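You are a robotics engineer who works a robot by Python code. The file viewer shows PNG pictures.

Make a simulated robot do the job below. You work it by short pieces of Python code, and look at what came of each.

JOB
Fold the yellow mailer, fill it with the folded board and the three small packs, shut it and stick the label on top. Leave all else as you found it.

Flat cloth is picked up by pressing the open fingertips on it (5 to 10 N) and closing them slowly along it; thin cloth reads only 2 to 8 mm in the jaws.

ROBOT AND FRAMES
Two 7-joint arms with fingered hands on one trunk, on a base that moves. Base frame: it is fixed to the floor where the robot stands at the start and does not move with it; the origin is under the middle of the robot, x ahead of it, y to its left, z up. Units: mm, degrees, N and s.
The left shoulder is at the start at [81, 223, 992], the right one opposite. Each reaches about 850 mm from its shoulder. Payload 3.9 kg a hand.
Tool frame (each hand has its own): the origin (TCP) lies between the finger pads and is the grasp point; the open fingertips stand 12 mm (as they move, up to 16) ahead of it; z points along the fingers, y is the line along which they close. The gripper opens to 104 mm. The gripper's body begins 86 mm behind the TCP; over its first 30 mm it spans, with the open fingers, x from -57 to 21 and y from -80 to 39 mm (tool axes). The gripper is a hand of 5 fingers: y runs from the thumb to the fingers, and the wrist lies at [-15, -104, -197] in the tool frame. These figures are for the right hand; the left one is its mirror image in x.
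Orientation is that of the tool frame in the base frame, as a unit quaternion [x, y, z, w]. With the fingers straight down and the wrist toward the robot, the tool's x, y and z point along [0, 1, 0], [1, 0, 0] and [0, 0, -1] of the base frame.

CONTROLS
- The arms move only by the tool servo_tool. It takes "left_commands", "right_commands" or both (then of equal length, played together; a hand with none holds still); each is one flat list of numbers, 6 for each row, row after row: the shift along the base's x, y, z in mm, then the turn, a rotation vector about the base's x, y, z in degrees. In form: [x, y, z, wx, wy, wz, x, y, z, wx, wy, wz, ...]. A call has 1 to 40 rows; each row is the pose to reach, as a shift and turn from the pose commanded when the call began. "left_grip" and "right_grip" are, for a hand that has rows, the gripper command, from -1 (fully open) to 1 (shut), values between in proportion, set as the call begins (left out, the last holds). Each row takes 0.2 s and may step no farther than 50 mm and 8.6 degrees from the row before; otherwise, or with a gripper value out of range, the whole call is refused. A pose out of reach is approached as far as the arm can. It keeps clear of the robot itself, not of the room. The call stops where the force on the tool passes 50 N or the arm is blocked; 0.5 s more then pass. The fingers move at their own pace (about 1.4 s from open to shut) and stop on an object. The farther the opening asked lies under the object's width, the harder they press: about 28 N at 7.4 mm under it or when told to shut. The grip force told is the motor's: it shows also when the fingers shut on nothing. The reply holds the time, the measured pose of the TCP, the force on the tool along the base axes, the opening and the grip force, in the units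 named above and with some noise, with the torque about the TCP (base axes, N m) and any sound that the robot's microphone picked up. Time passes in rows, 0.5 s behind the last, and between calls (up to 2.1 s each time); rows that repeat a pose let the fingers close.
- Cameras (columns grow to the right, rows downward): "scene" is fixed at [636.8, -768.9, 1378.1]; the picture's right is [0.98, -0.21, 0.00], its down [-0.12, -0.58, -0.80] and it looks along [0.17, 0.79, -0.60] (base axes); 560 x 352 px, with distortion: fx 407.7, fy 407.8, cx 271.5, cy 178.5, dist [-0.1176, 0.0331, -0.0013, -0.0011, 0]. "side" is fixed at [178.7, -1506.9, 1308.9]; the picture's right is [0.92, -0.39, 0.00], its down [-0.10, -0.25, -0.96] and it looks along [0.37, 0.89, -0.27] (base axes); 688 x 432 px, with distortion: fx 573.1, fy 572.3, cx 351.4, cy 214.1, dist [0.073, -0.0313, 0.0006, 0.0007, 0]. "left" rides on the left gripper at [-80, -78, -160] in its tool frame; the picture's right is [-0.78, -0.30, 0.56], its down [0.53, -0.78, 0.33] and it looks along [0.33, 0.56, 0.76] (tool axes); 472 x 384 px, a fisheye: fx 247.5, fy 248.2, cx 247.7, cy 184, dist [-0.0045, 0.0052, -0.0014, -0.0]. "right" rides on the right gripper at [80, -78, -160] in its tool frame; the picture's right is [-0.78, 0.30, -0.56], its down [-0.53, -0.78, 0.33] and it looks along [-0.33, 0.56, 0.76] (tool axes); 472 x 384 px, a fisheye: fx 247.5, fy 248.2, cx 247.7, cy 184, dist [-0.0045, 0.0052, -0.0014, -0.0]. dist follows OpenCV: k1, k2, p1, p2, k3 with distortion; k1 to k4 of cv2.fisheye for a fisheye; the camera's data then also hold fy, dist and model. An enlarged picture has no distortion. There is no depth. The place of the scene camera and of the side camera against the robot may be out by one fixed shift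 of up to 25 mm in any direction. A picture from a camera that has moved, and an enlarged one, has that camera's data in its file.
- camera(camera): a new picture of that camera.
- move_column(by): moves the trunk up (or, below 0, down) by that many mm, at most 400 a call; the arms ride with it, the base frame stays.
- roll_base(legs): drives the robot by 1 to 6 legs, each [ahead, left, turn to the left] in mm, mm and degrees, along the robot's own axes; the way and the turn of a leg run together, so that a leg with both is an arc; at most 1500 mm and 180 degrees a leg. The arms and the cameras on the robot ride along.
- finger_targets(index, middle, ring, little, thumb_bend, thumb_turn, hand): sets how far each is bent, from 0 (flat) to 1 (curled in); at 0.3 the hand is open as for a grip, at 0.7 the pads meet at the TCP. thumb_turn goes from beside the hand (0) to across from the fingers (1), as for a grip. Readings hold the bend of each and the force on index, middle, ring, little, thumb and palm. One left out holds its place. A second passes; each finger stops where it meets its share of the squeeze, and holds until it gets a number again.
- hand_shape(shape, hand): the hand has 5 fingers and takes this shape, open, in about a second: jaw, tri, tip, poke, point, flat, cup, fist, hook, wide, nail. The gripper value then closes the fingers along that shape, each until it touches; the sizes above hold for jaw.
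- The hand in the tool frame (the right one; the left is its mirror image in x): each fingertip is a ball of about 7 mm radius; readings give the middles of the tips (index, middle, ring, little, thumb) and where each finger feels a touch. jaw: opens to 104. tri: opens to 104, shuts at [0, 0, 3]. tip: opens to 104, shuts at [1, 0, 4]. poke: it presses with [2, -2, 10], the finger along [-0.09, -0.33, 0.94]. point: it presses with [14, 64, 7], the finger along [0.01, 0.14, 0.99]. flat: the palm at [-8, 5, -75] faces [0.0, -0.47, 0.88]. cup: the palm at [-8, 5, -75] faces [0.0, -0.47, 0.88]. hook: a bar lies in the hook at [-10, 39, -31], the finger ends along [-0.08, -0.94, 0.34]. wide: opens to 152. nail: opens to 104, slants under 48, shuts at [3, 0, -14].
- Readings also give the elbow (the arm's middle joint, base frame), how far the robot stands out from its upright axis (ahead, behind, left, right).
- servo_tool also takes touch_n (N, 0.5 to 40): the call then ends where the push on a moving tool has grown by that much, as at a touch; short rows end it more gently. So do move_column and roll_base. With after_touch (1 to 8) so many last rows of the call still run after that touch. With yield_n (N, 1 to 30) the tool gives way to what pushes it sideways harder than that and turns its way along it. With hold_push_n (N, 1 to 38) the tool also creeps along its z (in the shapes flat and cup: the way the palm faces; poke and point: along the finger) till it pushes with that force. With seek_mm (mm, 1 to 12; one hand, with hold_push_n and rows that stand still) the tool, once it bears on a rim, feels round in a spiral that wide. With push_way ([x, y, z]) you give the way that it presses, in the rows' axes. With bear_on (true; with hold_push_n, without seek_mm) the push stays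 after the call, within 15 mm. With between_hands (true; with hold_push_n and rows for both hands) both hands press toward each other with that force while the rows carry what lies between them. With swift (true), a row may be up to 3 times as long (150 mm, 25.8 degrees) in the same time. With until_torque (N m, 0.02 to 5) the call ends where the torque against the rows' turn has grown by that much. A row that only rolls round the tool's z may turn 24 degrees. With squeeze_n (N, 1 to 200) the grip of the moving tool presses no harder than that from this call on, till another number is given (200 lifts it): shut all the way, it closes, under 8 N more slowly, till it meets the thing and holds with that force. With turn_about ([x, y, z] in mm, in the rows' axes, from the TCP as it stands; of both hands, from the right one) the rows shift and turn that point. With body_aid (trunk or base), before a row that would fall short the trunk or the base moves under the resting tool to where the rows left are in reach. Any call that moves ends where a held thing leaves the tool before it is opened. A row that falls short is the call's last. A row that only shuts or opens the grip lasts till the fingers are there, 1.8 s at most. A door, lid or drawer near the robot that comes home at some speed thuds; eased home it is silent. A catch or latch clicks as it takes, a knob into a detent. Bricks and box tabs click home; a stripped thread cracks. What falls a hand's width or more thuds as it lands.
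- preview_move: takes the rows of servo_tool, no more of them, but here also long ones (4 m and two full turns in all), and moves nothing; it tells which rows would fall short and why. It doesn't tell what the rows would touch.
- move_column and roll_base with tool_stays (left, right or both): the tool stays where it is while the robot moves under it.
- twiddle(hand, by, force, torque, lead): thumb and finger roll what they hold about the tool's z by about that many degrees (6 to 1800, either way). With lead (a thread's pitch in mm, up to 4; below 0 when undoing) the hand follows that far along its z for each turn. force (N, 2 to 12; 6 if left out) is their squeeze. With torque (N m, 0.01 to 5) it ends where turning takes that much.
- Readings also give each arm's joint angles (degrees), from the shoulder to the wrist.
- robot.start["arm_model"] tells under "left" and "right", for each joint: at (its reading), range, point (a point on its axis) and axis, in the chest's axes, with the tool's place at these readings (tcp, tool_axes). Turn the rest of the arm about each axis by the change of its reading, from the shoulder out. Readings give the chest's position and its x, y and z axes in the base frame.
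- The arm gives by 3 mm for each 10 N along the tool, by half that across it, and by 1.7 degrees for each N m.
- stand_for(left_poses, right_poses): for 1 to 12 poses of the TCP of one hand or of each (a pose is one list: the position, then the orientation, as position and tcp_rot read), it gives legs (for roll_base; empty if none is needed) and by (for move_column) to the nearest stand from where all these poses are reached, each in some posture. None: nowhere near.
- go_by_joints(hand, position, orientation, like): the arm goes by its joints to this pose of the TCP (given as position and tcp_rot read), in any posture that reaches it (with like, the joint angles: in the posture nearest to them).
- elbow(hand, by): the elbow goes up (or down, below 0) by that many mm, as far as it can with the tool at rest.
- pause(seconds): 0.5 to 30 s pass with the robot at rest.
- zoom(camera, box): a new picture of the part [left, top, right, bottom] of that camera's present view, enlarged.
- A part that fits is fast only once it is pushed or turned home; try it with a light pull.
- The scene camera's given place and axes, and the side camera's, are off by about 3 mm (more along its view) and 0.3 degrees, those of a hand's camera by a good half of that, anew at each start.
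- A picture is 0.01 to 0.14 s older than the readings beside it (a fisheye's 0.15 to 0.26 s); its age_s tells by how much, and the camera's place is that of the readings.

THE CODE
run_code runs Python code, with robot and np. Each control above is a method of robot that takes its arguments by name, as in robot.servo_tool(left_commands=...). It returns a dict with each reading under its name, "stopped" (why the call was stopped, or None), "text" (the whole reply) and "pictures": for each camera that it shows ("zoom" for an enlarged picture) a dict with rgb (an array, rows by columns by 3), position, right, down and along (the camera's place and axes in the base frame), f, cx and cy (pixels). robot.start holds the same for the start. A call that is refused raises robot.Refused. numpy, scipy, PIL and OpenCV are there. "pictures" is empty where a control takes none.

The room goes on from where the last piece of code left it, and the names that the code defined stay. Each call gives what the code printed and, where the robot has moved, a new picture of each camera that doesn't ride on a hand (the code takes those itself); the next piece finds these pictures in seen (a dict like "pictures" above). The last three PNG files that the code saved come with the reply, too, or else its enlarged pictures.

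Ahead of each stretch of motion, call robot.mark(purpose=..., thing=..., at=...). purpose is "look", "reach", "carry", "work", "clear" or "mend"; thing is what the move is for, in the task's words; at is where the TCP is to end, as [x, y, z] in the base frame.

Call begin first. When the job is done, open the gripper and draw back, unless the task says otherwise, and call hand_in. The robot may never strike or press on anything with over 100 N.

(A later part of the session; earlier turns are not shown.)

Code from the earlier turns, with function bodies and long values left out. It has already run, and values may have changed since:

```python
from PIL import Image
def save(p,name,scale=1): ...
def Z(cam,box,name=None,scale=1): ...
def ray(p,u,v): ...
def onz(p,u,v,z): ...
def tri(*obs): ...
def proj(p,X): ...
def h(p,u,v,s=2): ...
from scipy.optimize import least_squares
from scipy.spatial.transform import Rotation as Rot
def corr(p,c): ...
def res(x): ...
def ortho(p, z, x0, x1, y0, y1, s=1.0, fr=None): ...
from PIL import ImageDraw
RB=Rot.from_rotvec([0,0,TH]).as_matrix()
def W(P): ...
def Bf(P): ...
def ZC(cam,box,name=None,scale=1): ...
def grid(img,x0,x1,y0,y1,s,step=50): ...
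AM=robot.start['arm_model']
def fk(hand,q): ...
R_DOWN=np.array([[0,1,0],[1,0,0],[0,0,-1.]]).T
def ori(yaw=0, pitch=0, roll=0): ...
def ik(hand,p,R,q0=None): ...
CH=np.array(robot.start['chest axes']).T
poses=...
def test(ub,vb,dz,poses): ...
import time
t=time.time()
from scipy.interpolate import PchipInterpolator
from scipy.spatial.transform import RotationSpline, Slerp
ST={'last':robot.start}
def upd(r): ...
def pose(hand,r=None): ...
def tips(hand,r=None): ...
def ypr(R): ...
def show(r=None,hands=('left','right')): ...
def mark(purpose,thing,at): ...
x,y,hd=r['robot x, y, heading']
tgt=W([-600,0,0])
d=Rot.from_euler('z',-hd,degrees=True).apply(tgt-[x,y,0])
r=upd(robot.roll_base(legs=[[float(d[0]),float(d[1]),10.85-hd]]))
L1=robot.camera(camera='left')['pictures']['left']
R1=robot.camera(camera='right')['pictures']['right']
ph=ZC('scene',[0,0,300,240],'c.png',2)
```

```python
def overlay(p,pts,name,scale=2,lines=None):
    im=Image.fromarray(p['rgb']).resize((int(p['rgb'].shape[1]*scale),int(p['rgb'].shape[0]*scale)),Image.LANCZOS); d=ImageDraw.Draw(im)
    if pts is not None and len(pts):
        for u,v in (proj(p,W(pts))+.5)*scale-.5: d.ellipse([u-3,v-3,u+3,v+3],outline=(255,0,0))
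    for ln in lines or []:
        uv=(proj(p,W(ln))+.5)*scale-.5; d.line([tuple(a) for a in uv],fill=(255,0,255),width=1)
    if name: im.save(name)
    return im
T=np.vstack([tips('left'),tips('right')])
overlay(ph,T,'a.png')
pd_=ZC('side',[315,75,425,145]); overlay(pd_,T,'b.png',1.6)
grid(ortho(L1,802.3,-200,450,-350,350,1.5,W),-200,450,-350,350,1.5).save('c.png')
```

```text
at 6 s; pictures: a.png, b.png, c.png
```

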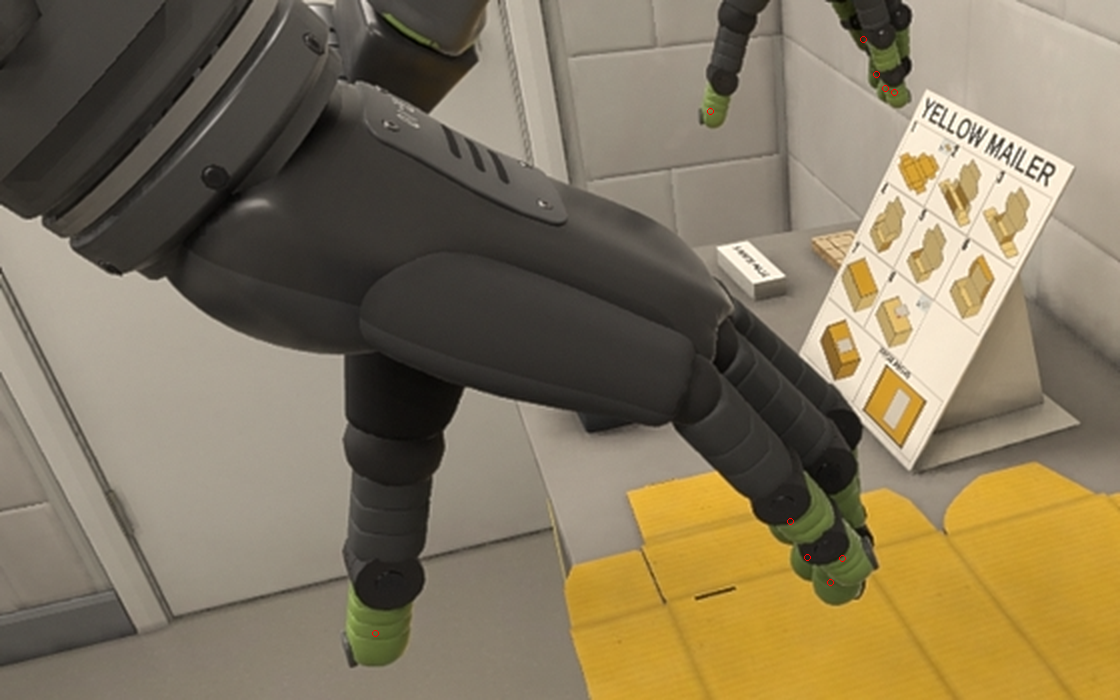

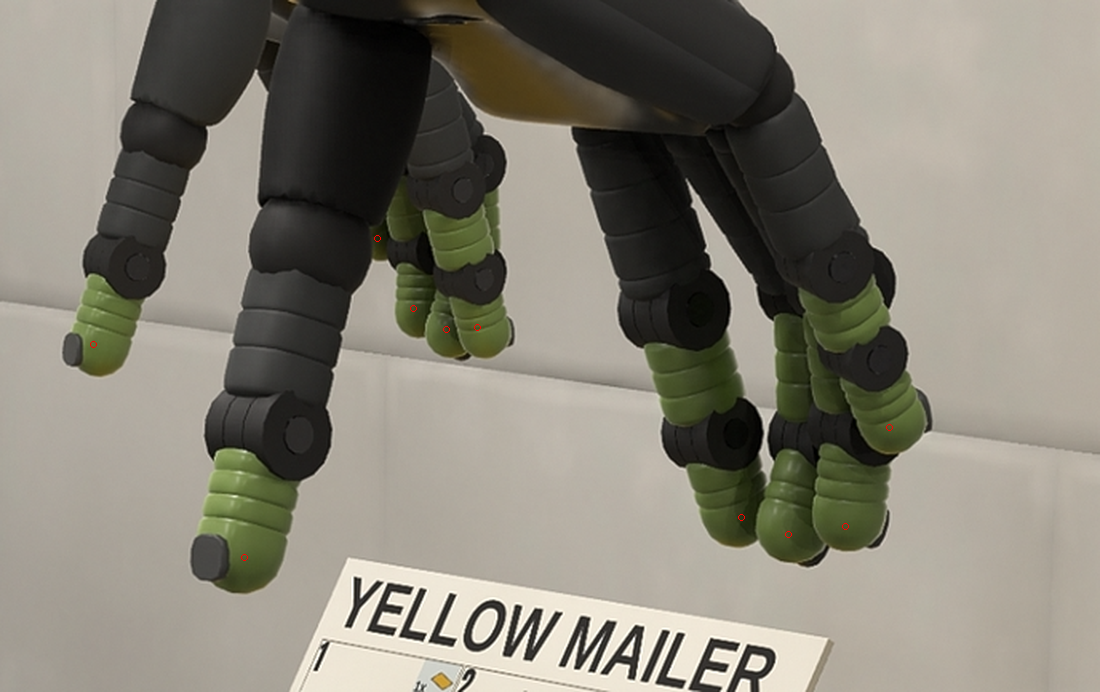

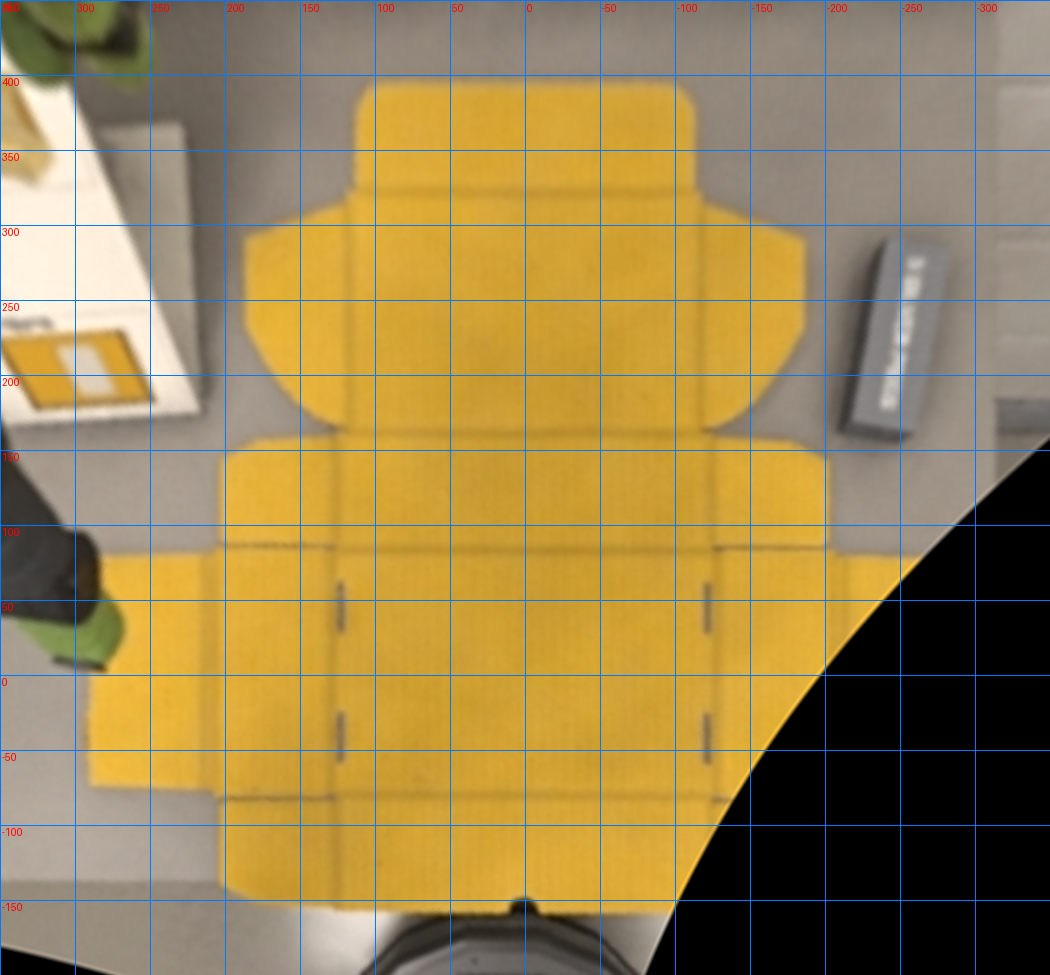

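```python
def mkpath(start,wps,v=170,w=36,tip=None,ease=True):
    """start=(p,R) of TCP; wps=[(p,R)] of the tool point `tip`; smooth rows at about v mm/s, w deg/s"""
    tip=np.zeros(3) if tip is None else np.array(tip,float)
    Ps=[start[0]+start[1]@tip]+[np.array(p,float) for p,_ in wps]; Rs=[start[1]]+[R for _,R in wps]
    T=[0]
    for i in range(1,len(Ps)):
        a=np.degrees(Rot.from_matrix(Rs[i]@Rs[i-1].T).magnitude())
        d=max(np.linalg.norm(Ps[i]-Ps[i-1]),np.linalg.norm((Ps[i]-Rs[i]@tip)-(Ps[i-1]-Rs[i-1]@tip)))
        T.append(T[-1]+max(d/v,a/w,1e-3))
    T=np.array(T); fp=PchipInterpolator(T,np.array(Ps)); fr=Slerp(T,Rot.from_matrix(np.array(Rs)))
    def f(s):
        if ease:
            e=min(0.3,0.35/T[-1]); k=1/(1-e)
            s=k*s*s/(2*e) if s<e else (1-k*(1-s)**2/(2*e) if s>1-e else k*(s-e/2))
        t=min(max(s,0),1)*T[-1]; R=fr(t).as_matrix(); return fp(t)-R@tip,R
    return f,T[-1]+(min(0.35,0.43*T[-1]) if ease else 0)
def rows_of(start,f,n):
    out=[]
    for i in range(1,n+1):
        p,R=f(i/n); out.append(np.r_[RB@(p-start[0]),RB@np.degrees(Rot.from_matrix(R@start[1].T).as_rotvec())])
    return np.array(out)
def steps_ok(rw):
    rw=np.vstack([np.zeros(6),rw]); R=Rot.from_rotvec(np.radians(rw[:,3:]))
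    return np.linalg.norm(np.diff(rw[:,:3],axis=0),axis=1).max()<49 and np.degrees((R[1:]*R[:-1].inv()).magnitude()).max()<8.4
def plan(left=None,right=None,ltip=None,rtip=None,v=170,w=36,ease=True,hold=0,starts={}):
    F={}; Tm=0
    for hd,wp,tp in(('left',left,ltip),('right',right,rtip)):
        if wp is not None:
            st=starts.get(hd) or pose(hd); f,T=mkpath(st,wp,v,w,tp,ease); F[hd]=(st,f); Tm=max(Tm,T)
    n=max(1,int(np.ceil(Tm/0.2)))
    while True:
        RW={hd:rows_of(st,f,n) for hd,(st,f) in F.items()}
        if all(steps_ok(r) for r in RW.values()): break
        n+=1
    if hold: RW={k:np.vstack([r]+[r[-1:]]*hold) for k,r in RW.items()}
    return {hd+'_commands':[round(float(a),2) for a in r.ravel()] for hd,r in RW.items()}
def prev(**k):
    c=plan(**k); r=robot.preview_move(**c); print(len(next(iter(c.values())))//6,'rows:',r['text']); return r
def go(left=None,right=None,ltip=None,rtip=None,v=170,w=36,ease=True,hold=0,quiet=False,**kw):
    c=plan(left,right,ltip,rtip,v,w,ease,hold)
    r=upd(robot.servo_tool(**c,**kw))
    if not quiet: show(r,[h_ for h_,x_ in(('left',left),('right',right)) if x_ is not None])
    return r
mark('reach','front wall of the yellow mailer',[-330,-60,790])
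r=upd(robot.hand_shape(shape='flat',hand='right')); show(r,['right']); print(r['right_fingertips'],r['right_bend'])
ph=ZC('scene',[0,0,360,240],'a.png',2)
prev(left=[((15,20,900),ori(-55)),((15,0,825),ori(-65))],right=[((-300,-200,1000),ori(10,10)),((-370,-80,800),ori(15,25))])
```

```text
t 7.0 stopped: None | []
right [-173.2 -305.1 1187.2] ypr [-0.3  0.   0.2] F [-0.6 -0.5  1. ] w 0.0 ff [0.0, 0.0, 0.0, 0.1, 0.0, 0.1] q [0, 124, 19, 122, 103, -57, 45] elb [-536. -480. 1398.]
   tips [[-80.5, -294.4, 1207.2], [-72.3, -315.7, 1201.3], [-81.8, -337.5, 1204.6], [-101.7, -358.4, 1219.5], [-118.7, -259.6, 1233.3]]
[[11.3, 92.7, -19.9], [-10.0, 101.0, -14.1], [-31.8, 91.6, -17.5], [-52.8, 71.8, -32.4], [46.0, 54.3, -46.0]] [0.02, 0.04, 0.05, 0.05, 0.33, 0.08]
17 rows: right hand would fall short: row 5, 6, 7, 8, 9, 10, 11, 12, 13, 14, 15, 16, 17 (row 5: joint 4 at its end (1 is at the shoulder); short by 27.0 mm and 2.0 degrees; no clear posture reaches the last pose from here; it does with the base 71.0 mm ahead and 71.0 to the left; it does with the tool turned by [-7.0, 14.0, 0.0] degrees about the base axes; with body_aid the robot looks for a place from which the rows are in reach)
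left fingertips at the last pose, as now bent (base frame): [[785.0, -244.0, 823.0], [799.0, -235.0, 822.0], [814.0, -226.0, 826.0], [824.0, -214.0, 845.0], [721.0, -146.0, 824.0]]
right fingertips at the last pose, as now bent (base frame): [[456.0, -299.0, 860.0], [474.0, -314.0, 858.0], [474.0, -338.0, 858.0], [462.0, -367.0, 862.0], [399.0, -288.0, 867.0]]
at 7 s; pictures: scene, side, a.png
```

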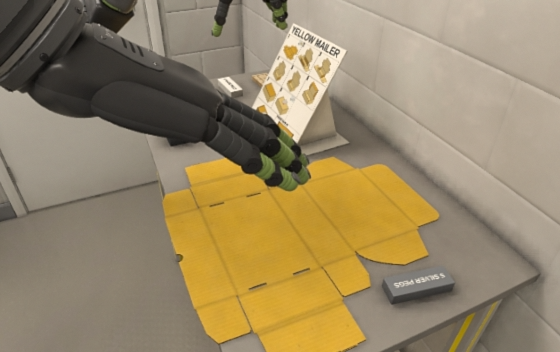

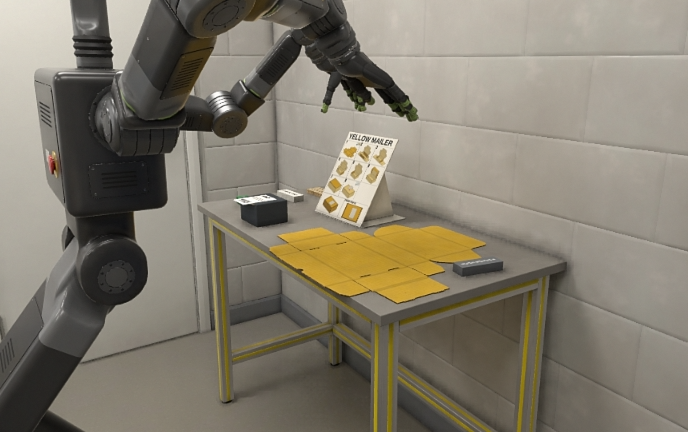

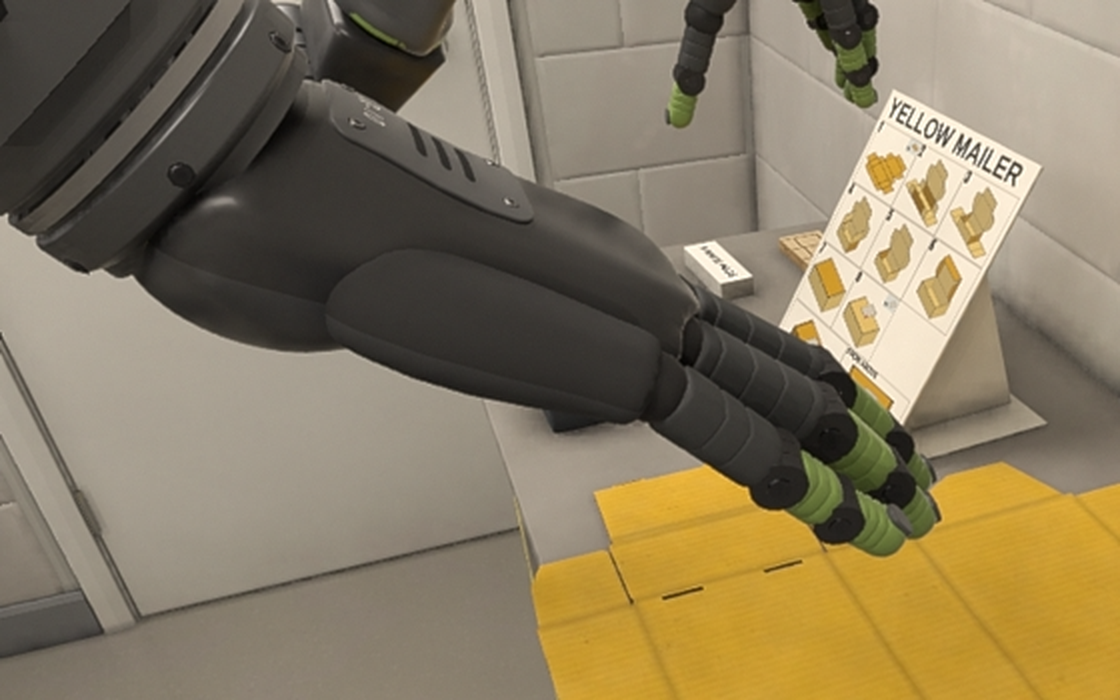

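```python
RING=np.array([-31.8,91.6,-17.5]); MID=np.array([-10,101,-14.1])
Lw=[((15,20,900),ori(-55)),((15,0,825),ori(-65))]
Rw=[((-170,-200,1000),ori(25,12)),((-262,-75,830),ori(35,28))]
prev(left=Lw,right=Rw,rtip=RING)
prev(right=Rw+[((-262,-75,785),ori(35,30)),((-222,-55,790),ori(35,30)),((-170,-55,860),ori(35,15)),((-120,-55,860),ori(35,5))],rtip=RING)
```

```text
17 rows: right hand would fall short: row 6, 7, 8, 9, 10, 11, 12, 13, 14, 15, 16, 17 (row 6: joint 4 at its end (1 is at the shoulder); short by 27.0 mm and 3.0 degrees; another posture of the arm reaches the last pose; with body_aid the robot looks for a place from which the rows are in reach)
left fingertips at the last pose, as now bent (base frame): [[785.0, -244.0, 823.0], [799.0, -235.0, 822.0], [814.0, -226.0, 826.0], [824.0, -214.0, 845.0], [721.0, -146.0, 824.0]]
right fingertips at the last pose, as now bent (base frame): [[467.0, -287.0, 835.0], [489.0, -295.0, 834.0], [498.0, -317.0, 833.0], [496.0, -349.0, 836.0], [409.0, -296.0, 840.0]]
24 rows: right hand would fall short: row 6, 7, 8, 9, 10, 11, 12, 13, 14, 15, 16, 17, 18, 19, 20, 21, 22, 23, 24 (row 6: joint 4 at its end (1 is at the shoulder); short by 28.0 mm and 3.0 degrees; another posture of the arm reaches the last pose; with body_aid the robot looks for a place from which the rows are in reach)
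right fingertips at the last pose, as now bent (base frame): [[603.0, -240.0, 865.0], [624.0, -249.0, 860.0], [633.0, -271.0, 863.0], [634.0, -300.0, 875.0], [549.0, -245.0, 887.0]]
at 7 s; pictures: scene, side
```

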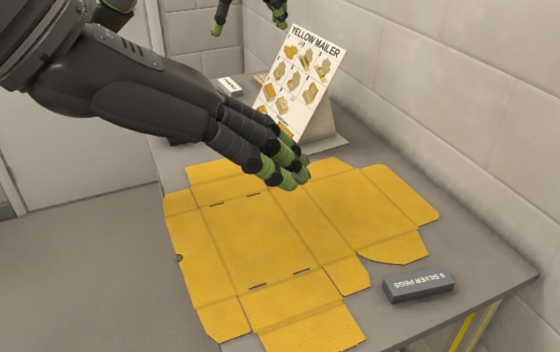

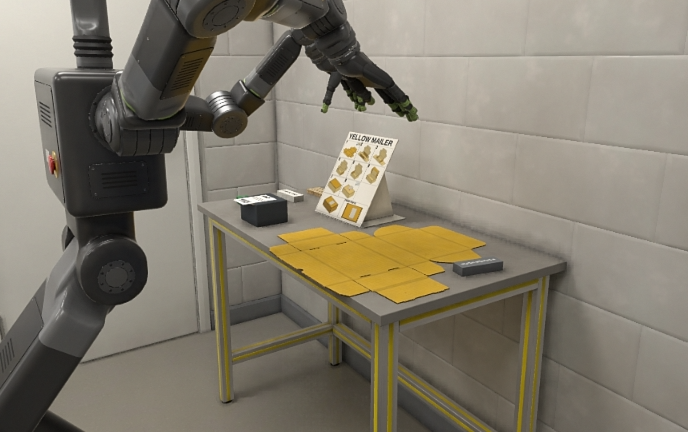

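```python
Rw=[((-70,-230,1020),ori(15,8)),((-140,-140,890),ori(28,18)),((-262,-75,830),ori(35,28))]
prev(left=Lw,right=Rw,rtip=RING)
prev(right=Rw+[((-262,-75,785),ori(35,30)),((-222,-55,790),ori(35,30)),((-170,-55,860),ori(35,15)),((-120,-55,860),ori(35,5))],rtip=RING)
```

```text
18 rows: right hand would fall short: row 12, 13, 14, 15, 16, 17, 18 (row 12: joint 1, 2 at its end (1 is at the shoulder); short by 23.0 mm and 2.0 degrees; another posture of the arm reaches the last pose; with body_aid the robot looks for a place from which the rows are in reach)
left fingertips at the last pose, as now bent (base frame): [[785.0, -244.0, 823.0], [799.0, -235.0, 822.0], [814.0, -226.0, 826.0], [824.0, -214.0, 845.0], [721.0, -146.0, 824.0]]
right fingertips at the last pose, as now bent (base frame): [[467.0, -287.0, 835.0], [489.0, -295.0, 834.0], [498.0, -317.0, 833.0], [496.0, -349.0, 836.0], [409.0, -296.0, 840.0]]
25 rows: right hand would fall short: row 12, 13, 14, 15, 16, 17, 18, 19, 20, 21, 22, 23, 24, 25 (row 12: joint 1, 2 at its end (1 is at the shoulder); short by 26.0 mm and 2.0 degrees; another posture of the arm reaches the last pose; with body_aid the robot looks for a place from which the rows are in reach)
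right fingertips at the last pose, as now bent (base frame): [[603.0, -240.0, 865.0], [624.0, -249.0, 860.0], [633.0, -271.0, 863.0], [634.0, -300.0, 875.0], [549.0, -245.0, 887.0]]
at 7 s; pictures: scene, side
```

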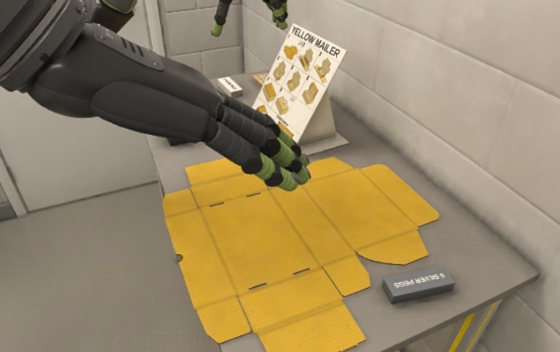

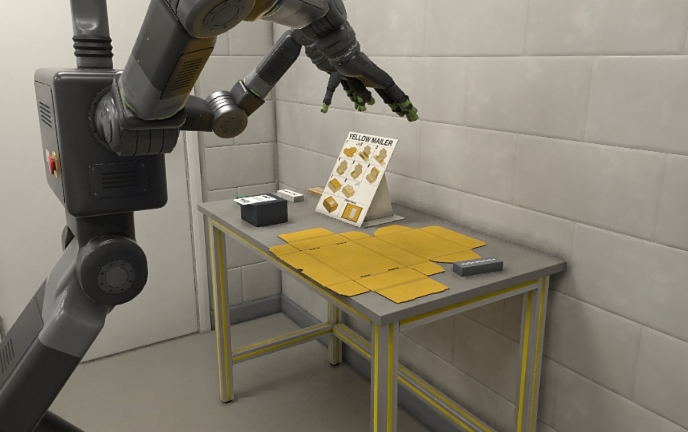

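```python
def chest(r=None):
    r=r or ST['last']; return Bf(r['chest position']), RB.T@np.array(r['chest axes']).T
def ikb(hand,p,R,q0,tip=None):
    c,C=chest(); p=np.array(p,float)-(R@tip if tip is not None else 0)
    q,e,mg=ik(hand,C.T@(p-c),C.T@R,np.array(q0,float)); P=fk(hand,q)[2]
    return q,e,mg,C@P[3]+c
for q0 in([0,40,0,100,60,-40,40],[-10,50,0,110,120,-20,0],[0,30,-20,100,-60,30,120]):
    for p,o in(((-255,-90,900),(35,22)),((-222,-55,790),(35,30)),((-120,-55,860),(35,5))):
        q,e,mg,el=ikb('right',p,ori(*o),q0,RING); print(q.round(),round(e,1),round(mg),el.round())
    print()
```

```text
[-26.  53. -34. 144. -14. -36.  40.] 0.5 0 [-638. -470. 1020.]
[-25.  31. -33. 114. -21. -10.  32.] 0.0 30 [-666. -373.  944.]
[ 12.  34. -39. 127.  23. -69.  17.] 0.0 17 [-489. -385.  937.]

[-21.  57. -40. 144. -19. -38.  48.] 0.5 0 [-615. -482. 1029.]
[-26.  29. -31. 114. -10.  -9.  20.] 0.0 30 [-672. -366.  942.]
[ 27.  44. -58. 127.  23. -63.  34.] 0.0 17 [-441. -430.  991.]

[-12.  62. -51. 144. -26. -40.  59.] 0.5 0 [-583. -496. 1042.]
[-11.  43. -52. 114. -59. -22.  82.] 0.0 30 [-600. -425.  961.]
[  -4.    2.  -13.  127. -164.   82.  161.] 0.0 0 [-564. -223.  881.]
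at 7 s; pictures: none, as the robot has not moved
```

```python
def fkb(hand,q):
    c,C=chest(); p,R,P=fk(hand,q); return C@p+c,C@R,[C@a+c for a in P]
Rg=ori(40,28); pg=np.array([-258,-85,850.])
q,e,mg,el=ikb('right',pg,Rg,[-20,40,-35,125,-15,-20,35],RING); print(q,e,mg,el)
qa=np.array(ST['last']['right_joint angles'])
for s in np.linspace(0,1,9):
    p,R,P=fkb('right',qa+(q-qa)*s); print(round(s,2),(p+R@RING).round(),'wrist',P[5].round(),'elb',P[3].round())
```

```text
[-15.8  58.6 -50.1 129.2 -50.1 -22.5  77.3] 0.0029272150323805565 14.800991414391603 [-598.8 -485.7 1029.6]
0.0 [ -85. -335. 1207.] wrist [-281. -318. 1387.] elb [-536. -482. 1398.]
0.12 [ -63. -394. 1156.] wrist [-270. -357. 1320.] elb [-531. -507. 1355.]
0.25 [ -55. -426. 1096.] wrist [-270. -382. 1247.] elb [-530. -526. 1308.]
0.38 [ -58. -431. 1030.] wrist [-281. -392. 1171.] elb [-532. -538. 1259.]
0.5 [ -73. -405.  965.] wrist [-304. -386. 1098.] elb [-539. -542. 1209.]
0.62 [-100. -352.  908.] wrist [-335. -365. 1033.] elb [-549. -539. 1160.]
0.75 [-140. -275.  865.] wrist [-375. -332.  979.] elb [-563. -528. 1113.]
0.88 [-193. -183.  844.] wrist [-419. -288.  939.] elb [-580. -510. 1069.]
1.0 [-258.  -85.  850.] wrist [-466. -238.  917.] elb [-599. -486. 1030.]
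at 7 s; pictures: none, as the robot has not moved
```

```python
def gj(hand,p,R,like=None,tip=None):
    p=np.array(p,float)-(R@tip if tip is not None else 0)
    k=dict(hand=hand,position=[float(a) for a in W(p)],orientation=[float(a) for a in Rot.from_matrix(RB@R).as_quat()])
    if like is not None: k['like']=[float(a) for a in like]
    r=upd(robot.go_by_joints(**k)); show(r,[hand]); return r
mark('reach','front wall of the yellow mailer',pg-Rg@RING)
gj('right',pg,Rg,q,RING)
mark('reach','base of the yellow mailer',[15,0,813])
go(left=Lw,v=220)
r=go(left=[((15,0,805),ori(-65))],v=20,ease=False,touch_n=4)
print(r['text'])
```

```text
t 11.5 stopped: None | []
right [-334.5 -108.   791. ] ypr [39.6 28.  -0. ] F [ 0.5 -1.1 -0.1] w 0.0 ff [0.0, 0.0, 0.1, 0.0, 0.0, 0.1] q [-19, 57, -46, 129, -48, -21, 73] elb [-610. -480. 1026.]
   tips [[-286.5, -53.6, 853.6], [-262.1, -63.4, 857.5], [-255.6, -85.6, 857.7], [-261.4, -118.3, 855.2], [-339.0, -59.0, 859.0]]
t 14.4 stopped: None | ["left joints allow a turn about the tool's z of: [20.0, -120.0]"]
left [ 12.3  -0.  825.4] ypr [-64.8  -0.2  -0.2] F [-1.   0.5  0.9] w 103.6 ff [0.0, 0.1, 0.1, 0.0, 0.0, 0.0] q [54, 5, -45, 53, 59, -63, -38] elb [-282.  248. 1018.]
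   tips [[31.6, -55.0, 822.9], [47.4, -49.1, 821.0], [63.1, -42.2, 825.3], [75.6, -33.8, 843.4], [-13.5, 53.9, 823.5]]
t 16.0 stopped: stopped in row 5 (left hand): the force on the tool changed by as much as was asked; the commanded pose now lies on the row's line, as far along as the tool got | ["left joints allow a turn about the tool's z of: [20.0, -110.0]", "stopped in row 5 (left hand): the force on the tool changed by as much as was asked; the commanded pose now lies on the row's line, as far along as the tool got"]
left [ 15.9  -0.4 813.9] ypr [-64.7   0.2  -0.1] F [-0.5 -0.3 -0.8] w 103.6 ff [0.0, 0.0, 0.0, 0.0, 0.0, 0.0] q [54, 4, -45, 51, 60, -62, -41] elb [-282.  243. 1019.]
   tips [[35.3, -55.4, 811.8], [51.1, -49.4, 809.9], [66.7, -42.5, 814.3], [79.2, -33.9, 832.4], [-10.0, 53.5, 811.6]]
time: 16.0
left_position: [758.5, -193.5, 813.9]
left_tcp_rot: [0.951, 0.31, 0.0, 0.002]
left_ft_force: [-0.4, -0.4, -0.8]
left_ft_torque: [0.0, -0.01, -0.01]
left_width: 103.6
left_grip_force: 0.0
left_shape: jaw
left_bend: [0.3, 0.3, 0.3, 0.3, 0.3, 0.97]
left_finger forces: [0.0, 0.0, 0.0, 0.0, 0.0, 0.0]
left_fingertips: [[-5.9, 58.0, 2.3], [10.9, 59.3, 4.2], [28.0, 59.8, -0.2], [42.9, 57.4, -18.3], [-0.4, -59.8, 2.1]]
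left_joint angles: [53.7, 4.5, -44.8, 50.7, 59.8, -61.6, -40.6]
left_elbow: [419.7, -10.8, 1019.0]
right_position: [434.5, -365.1, 791.0]
right_tcp_rot: [0.328, 0.913, 0.228, 0.082]
right_ft_force: [0.2, 0.6, -0.4]
right_ft_torque: [-0.03, -0.01, 0.0]
right_width: 0.0
right_grip_force: 0.1
right_shape: flat
right_bend: [0.01, 0.0, 0.0, 0.03, 0.7, 0.0]
right_finger forces: [0.0, 0.0, 0.0, 0.1, 0.0, 0.0]
right_fingertips: [[10.7, 93.4, -21.2], [-11.9, 105.6, -19.1], [-33.1, 97.6, -23.6], [-52.8, 74.7, -34.0], [40.6, 56.5, -47.0]]
right_joint angles: [-19.0, 57.2, -46.5, 129.7, -47.3, -21.4, 73.1]
right_elbow: [239.6, -782.0, 1026.6]
left joints allow a turn about the tool's z of: [20.0, -110.0]
trunk travel left (down, up): [-322.0, 69.0]
robot x, y, heading: [182.8, -292.7, 10.7]
stands out: [658.0, 354.0, 313.0, 567.0]
chest position: [158.2, -299.6, 1208.4]
chest axes: [[0.9829, 0.1832, -0.019], [-0.1832, 0.9831, 0.0012], [0.0189, 0.0023, 0.9998]]
stopped in row 5 (left hand): the force on the tool changed by as much as was asked; the commanded pose now lies on the row's line, as far along as the tool got
at 16 s; pictures: scene, side
```

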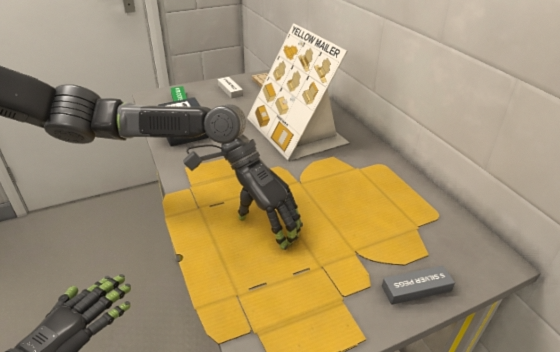

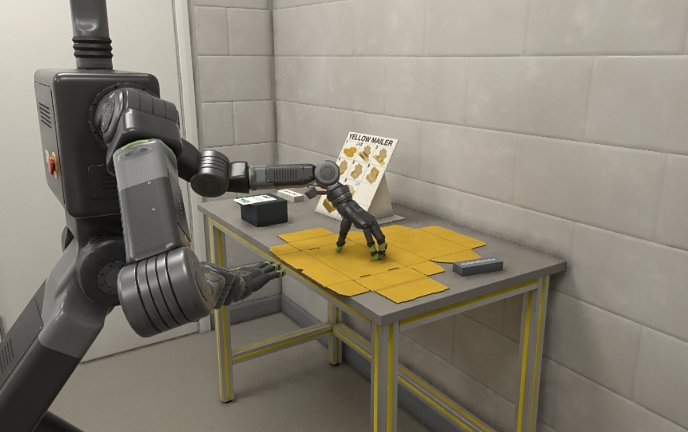

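```python
mark('work','yellow mailer: slide it to the table edge',[-72,0,812])
st=pose('left')
c=plan(left=[(st[0]+[-88,0,0],st[1])],v=70,hold=1)
c['left_commands']=[0]*18+c['left_commands']
r=upd(robot.servo_tool(**c,hold_push_n=9,bear_on=True)); show(r,['left'])
zz=ZC('scene',[100,140,420,352])
grid(ortho(zz,802.3,-300,350,-350,350,1.6,W),-300,350,-350,350,1.6).save('a.png')
```

```text
t 19.1 stopped: None | ["left joints allow a turn about the tool's z of: [70.0, -100.0]"]
left [-69.1  -1.8 812.6] ypr [-64.4   1.4   0.4] F [ 3.6  0.9 10.3] w 96.7 ff [0.0, 7.8, 0.0, 0.0, 1.9, 0.0] q [41, 14, -47, 80, 52, -64, -25] elb [-337.  293.  970.]
   tips [[-49.3, -56.7, 811.7], [-33.6, -50.7, 810.0], [-18.0, -43.6, 814.5], [-5.9, -34.7, 832.6], [-95.0, 50.1, 809.0]]
at 19 s; pictures: scene, side, a.png
```

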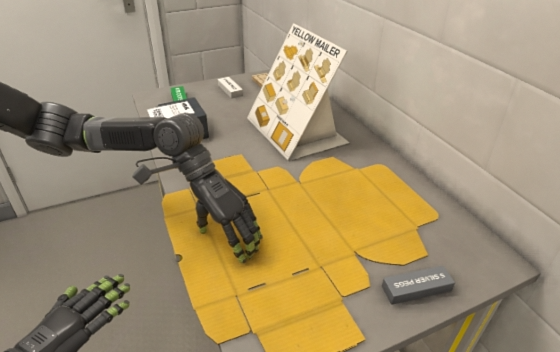

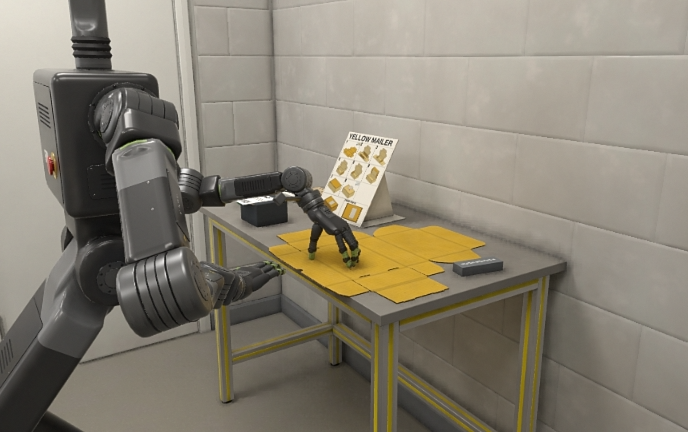

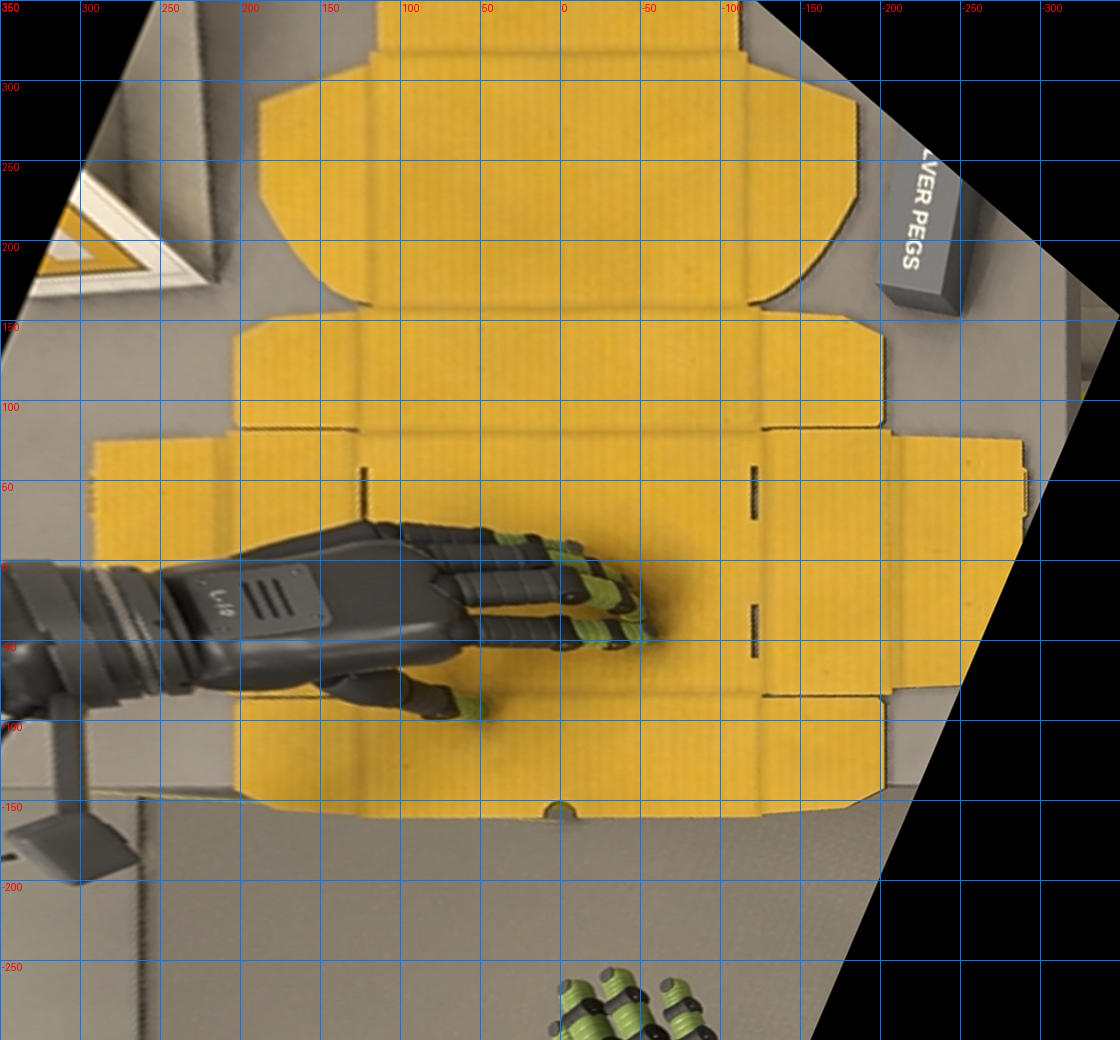

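```python
RING=np.array([-33.1,97.6,-23.6]); MID=np.array([-11.9,105.6,-19.1]); INDEX=np.array([10.7,93.4,-21.2])
mark('mend','base of the yellow mailer: hold it again',[15,0,813])
go(left=[((-60,0,826),ori(-65)),((5,0,826),ori(-65)),((15,0,815),ori(-65))],
   right=[((-215,-65,800),ori(40,28)),((-175,-55,785),ori(40,28)),((-154,-55,786),ori(40,28))],rtip=RING,v=110)
def press(hand,n=8,rows=3):
    r=upd(robot.servo_tool(**{hand+'_commands':[0]*6*rows},hold_push_n=n,bear_on=True)); show(r,[hand]); return r
press('left',8); show(None,['right'])
pz=ZC('side',[250,225,370,305],'a.png',1.5)
```

```text
t 22.1 stopped: None | ["left joints allow a turn about the tool's z of: [20.0, -110.0]", "right joints allow a turn about the tool's z of: [90.0, -270.0]"]
left [ 13.9  -1.1 813.7] ypr [-65.7  -0.3  -0.1] F [-2.8  0.7  7. ] w 98.4 ff [0.0, 7.3, 0.1, 0.0, 0.1, 0.0] q [54, 4, -44, 51, 60, -63, -42] elb [-282.  243. 1021.]
   tips [[32.4, -56.4, 811.1], [47.0, -51.3, 810.4], [64.1, -44.1, 813.5], [76.7, -35.8, 831.6], [-11.0, 54.3, 812.3]]
right [-232.2  -77.3  719.4] ypr [39.9 27.9 -0. ] F [-0.2 -0.7  0. ] w 0.0 ff [0.1, 0.0, 0.0, 0.0, 0.0, 0.0] q [3, 44, -56, 106, -36, -14, 68] elb [-539. -427.  961.]
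   tips [[-183.4, -22.6, 781.9], [-159.8, -32.3, 785.7], [-153.3, -54.4, 785.9], [-159.2, -88.2, 786.4], [-236.8, -28.2, 787.4]]
t 22.8 stopped: None | ["left joints allow a turn about the tool's z of: [20.0, -110.0]"]
left [ 14.   -1.2 813.8] ypr [-65.9  -0.1   0. ] F [-1.8  1.1  8. ] w 99.2 ff [0.1, 8.4, 0.1, 0.1, 0.0, 0.1] q [54, 4, -44, 51, 60, -62, -42] elb [-284.  244. 1019.]
   tips [[32.3, -56.5, 811.4], [47.8, -51.2, 809.6], [64.0, -44.3, 813.9], [76.6, -36.1, 832.0], [-10.7, 54.4, 812.2]]
t 22.8 stopped: None | ["left joints allow a turn about the tool's z of: [20.0, -110.0]"]
right [-232.7  -77.1  719.7] ypr [39.7 28.1 -0. ] F [-0.  -0.1  0.7] w 0.0 ff [0.0, 0.0, 0.0, 0.0, 0.0, 0.0] q [3, 44, -56, 106, -36, -14, 68] elb [-539. -427.  961.]
   tips [[-183.9, -22.6, 782.4], [-160.3, -32.4, 786.2], [-153.8, -54.5, 786.5], [-159.9, -88.3, 786.9], [-237.3, -28.1, 787.7]]
at 23 s; pictures: scene, side, a.png
```

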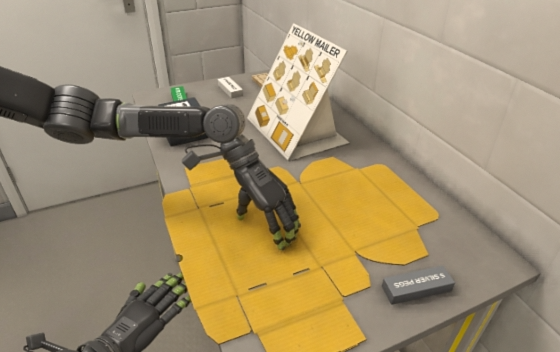

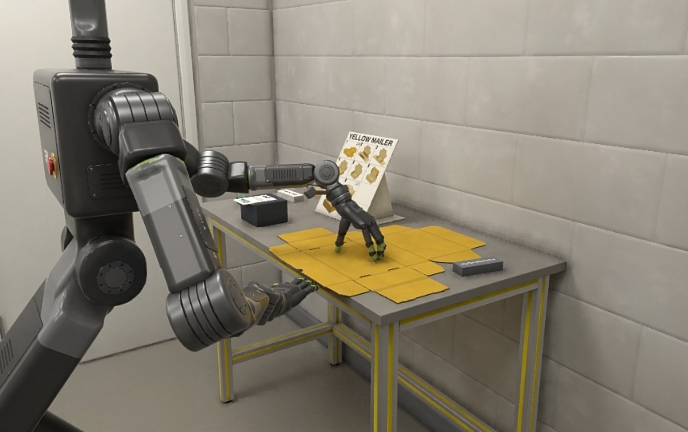

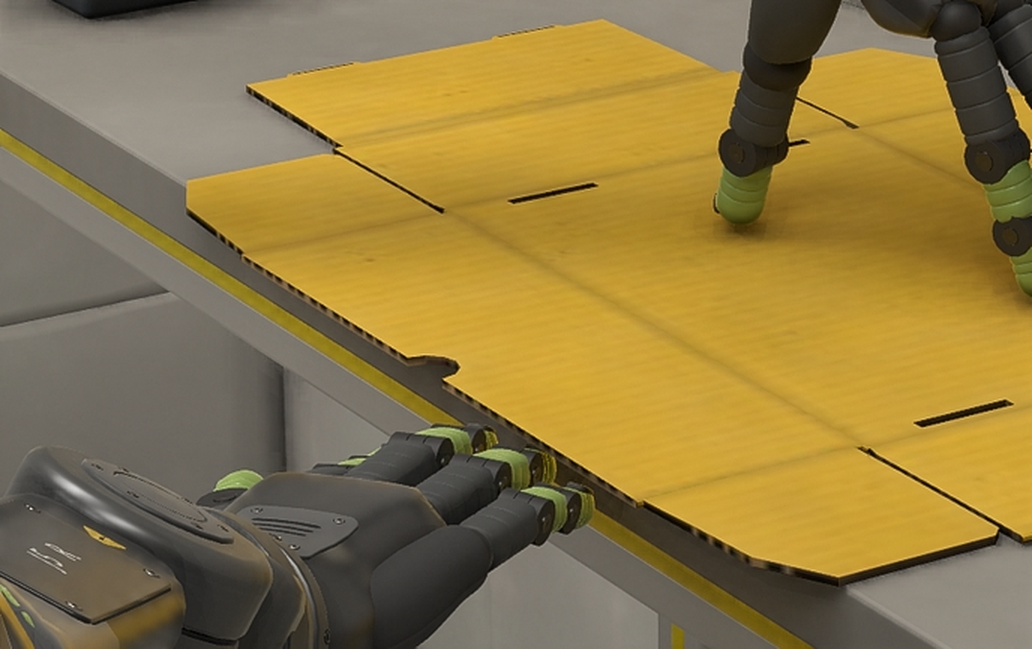

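```python
def arc_front(phis,r0,v,u0=-83,z0=801,off=8.5):
    out=[]
    for ph_,r_ in zip(phis,np.broadcast_to(r0,len(phis))):
        a=np.radians(ph_); out.append(np.array([u0-r_*np.cos(a)-off*np.sin(a),v,z0+r_*np.sin(a)-off*np.cos(a)]))
    return out
ph_=[0,10,25,40,55,70,85,97,107]
P=arc_front(ph_,[70,68,65,62,62,62,62,62,62],-55)
mark('work','front wall of the yellow mailer: fold it up',P[-1]-ori(40,20)@RING)
r=go(right=[(p,ori(40,28-8*a/107)) for p,a in zip(P,ph_)],rtip=RING,v=70,hold=3)
print([l for l in r['text'].split('\n') if 'touch' in l or 'mean' in l]); show(r,['left'])
pz=ZC('side',[250,195,420,305],'a.png',1.5)
```

```text
t 26.1 stopped: None | ["right joints allow a turn about the tool's z of: [130.0, -300.0]"]
right [-160.6  -83.8  807.3] ypr [40.7 19.8 -0.1] F [-4.3  0.6 -1.4] w 0.0 ff [0.0, 0.1, 4.2, 0.0, 0.0, 0.0] q [40, 51, -79, 114, 6, -30, 53] elb [-412. -459. 1036.]
   tips [[-106.8, -21.1, 862.3], [-82.5, -32.1, 861.0], [-75.2, -53.7, 865.2], [-80.0, -86.8, 866.9], [-158.9, -28.6, 870.6]]
['left_mean force: [2.9, 0.31, 6.87]', 'left_touch: [-, [5.5, 61.6, 12.1], -, -, [-2.0, -56.0, 9.2]]', 'right_mean force: [-4.69, -0.75, -1.45]', 'right_touch: [-, -, [-37.8, 106.5, -25.1], -, -]']
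t 26.1 stopped: None | ["right joints allow a turn about the tool's z of: [130.0, -300.0]"]
left [ 15.4  -1.7 816.7] ypr [-65.3  -0.2   0.2] F [ 2.3 -0.2  7.9] w 95.6 ff [0.0, 6.6, 0.1, 0.1, 0.7, 0.0] q [54, 4, -44, 51, 59, -62, -41] elb [-282.  242. 1023.]
   tips [[34.3, -56.9, 814.2], [49.4, -51.1, 813.3], [65.9, -44.4, 816.8], [78.4, -36.1, 835.0], [-10.1, 47.8, 815.2]]
at 26 s; pictures: scene, side, a.png
```

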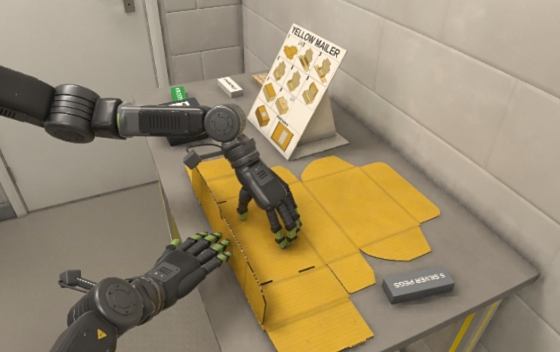

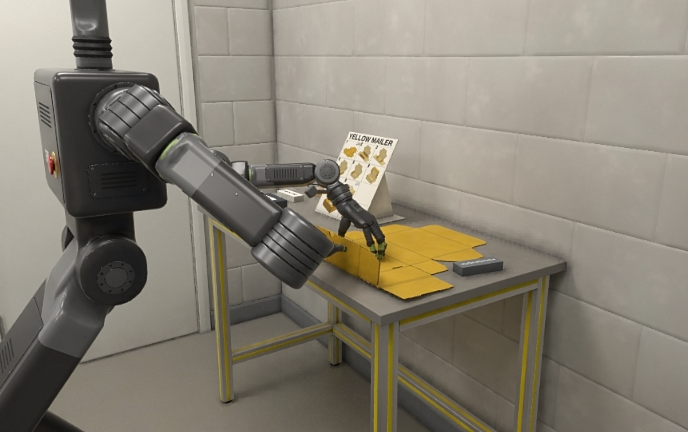

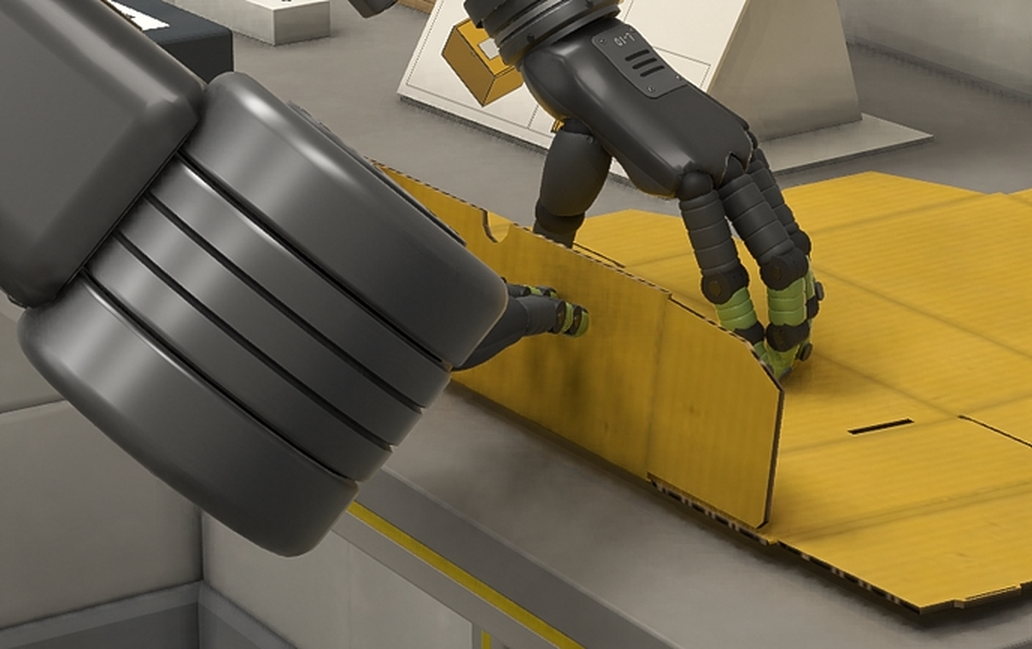

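```python
def mir(P): return [(u,-v) for u,v in P]
earF=[(-85,125.5),(-157.5,125.5),(-154,178),(-142,203),(-89,203),(-85,199)]
PAN={'base':(None,None,[(-81.5,-128),(-81.5,128),(81.5,128),(81.5,-128)]),
'front':('base',((-81.5,0),(-1,0)),[(-81.5,-125.5),(-160,-125.5),(-160,125.5),(-81.5,125.5)]),
'back':('base',((81.5,0),(1,0)),[(81.5,-125.5),(159,-125.5),(159,125.5),(81.5,125.5)]),
'lid':('back',((159,0),(1,0)),[(159,-117),(319,-117),(319,117),(159,117)]),
'tuck':('lid',((319,0),(1,0)),[(319,-114),(372,-114),(385,-108),(391,-95),(391,95),(385,108),(372,114),(319,114)])}
wing=[(161,117),(164,130),(178,151),(200,169),(230,187),(288,187),(311,117)]
for s,n in((1,'L'),(-1,'R')):
    f=(lambda P:P) if s==1 else mir
    PAN['ef'+n]=('front',((0,125.5*s),(0,s)),f(earF))
    PAN['eb'+n]=('back',((0,125.5*s),(0,s)),f([(-u,v) for u,v in earF]))
    PAN['out'+n]=('base',((0,128*s),(0,s)),f([(-82.5,128),(-82.5,207),(82.5,207),(82.5,128)]))
    PAN['sp'+n]=('out'+n,((0,207*s),(0,s)),f([(-79,207),(-79,214),(79,214),(79,207)]))
    PAN['in'+n]=('sp'+n,((0,214*s),(0,s)),f([(-79,214),(-76,289.5),(-59,289.5),(-58,293),(-29,293),(-28,289.5),(28,289.5),(29,293),(58,293),(59,289.5),(76,289.5),(79,214)]))
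    PAN['w'+n]=('lid',((0,117*s),(0,s)),f(wing))
def frames(S):
    g=lambda k:S.get(k,0.)
    R=Rot.from_euler('ZYX',[g('yaw'),g('tilt'),g('roll')],degrees=True).as_matrix()
    F={'base':(R,np.array([g('u'),g('v'),801+g('z')]))}
    for k,(par,hg,_) in PAN.items():
        if par is None: continue
        p=np.r_[hg[0],0.]; d=np.r_[hg[1],0.]; ax=np.cross(d,[0,0,1.])
        a=g('roll'+k[2])/2 if k[:2] in('sp','in') else g(k)
        Ri=Rot.from_rotvec(ax*np.radians(a)).as_matrix(); Rp,tp=F[par]
        F[k]=(Rp@Ri,Rp@(p-Ri@p)+tp)
    return F
def pt(S,k,u,v,n=0):
    R,t=frames(S)[k]; return R@np.array([u,v,n])+t
def wire(S):
    F=frames(S); out=[]
    for k,(par,hg,P) in PAN.items():
        R,t=F[k]; out.append(np.array([R@[u,v,0]+t for u,v in P+P[:1]]))
    R,t=F['base']
    for su in(1,-1):
        for sv in(1,-1): out.append(np.array([R@[27*su,122*sv,1.3]+t,R@[60*su,122*sv,1.3]+t]))
    return out
def fit(S,free,obs,prior=0.02):
    x0=np.array([S.get(k,0.) for k in free],float)
    def f(x):
        s=dict(S); s.update(zip(free,x)); F=frames(s); r=[]
        for (p,u,v),k,a in obs:
            R,t=F[k]; r+=list(proj(p,W(R@np.array((list(a)+[0])[:3],float)+t))[0]-[u,v])
        return np.r_[r,prior*(x-x0)]
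    s=least_squares(f,x0); out=dict(S); out.update({k:round(float(a),1) for k,a in zip(free,s.x)})
    print('rms',np.sqrt(np.mean(s.fun[:-len(free)]**2)).round(2),out); return out
def look(S,sbox=[120,110,460,352],dbox=[255,190,500,320],lines=True):
    a=ZC('scene',sbox); b=ZC('side',dbox)
    overlay(a,None,'a.png',2,wire(S) if lines else None); overlay(b,None,'b.png',2,wire(S) if lines else None); return a,b
S=dict(u=2,v=0,front=100)
a,b=look(S)
```

```text
at 27 s; pictures: a.png, b.png
```

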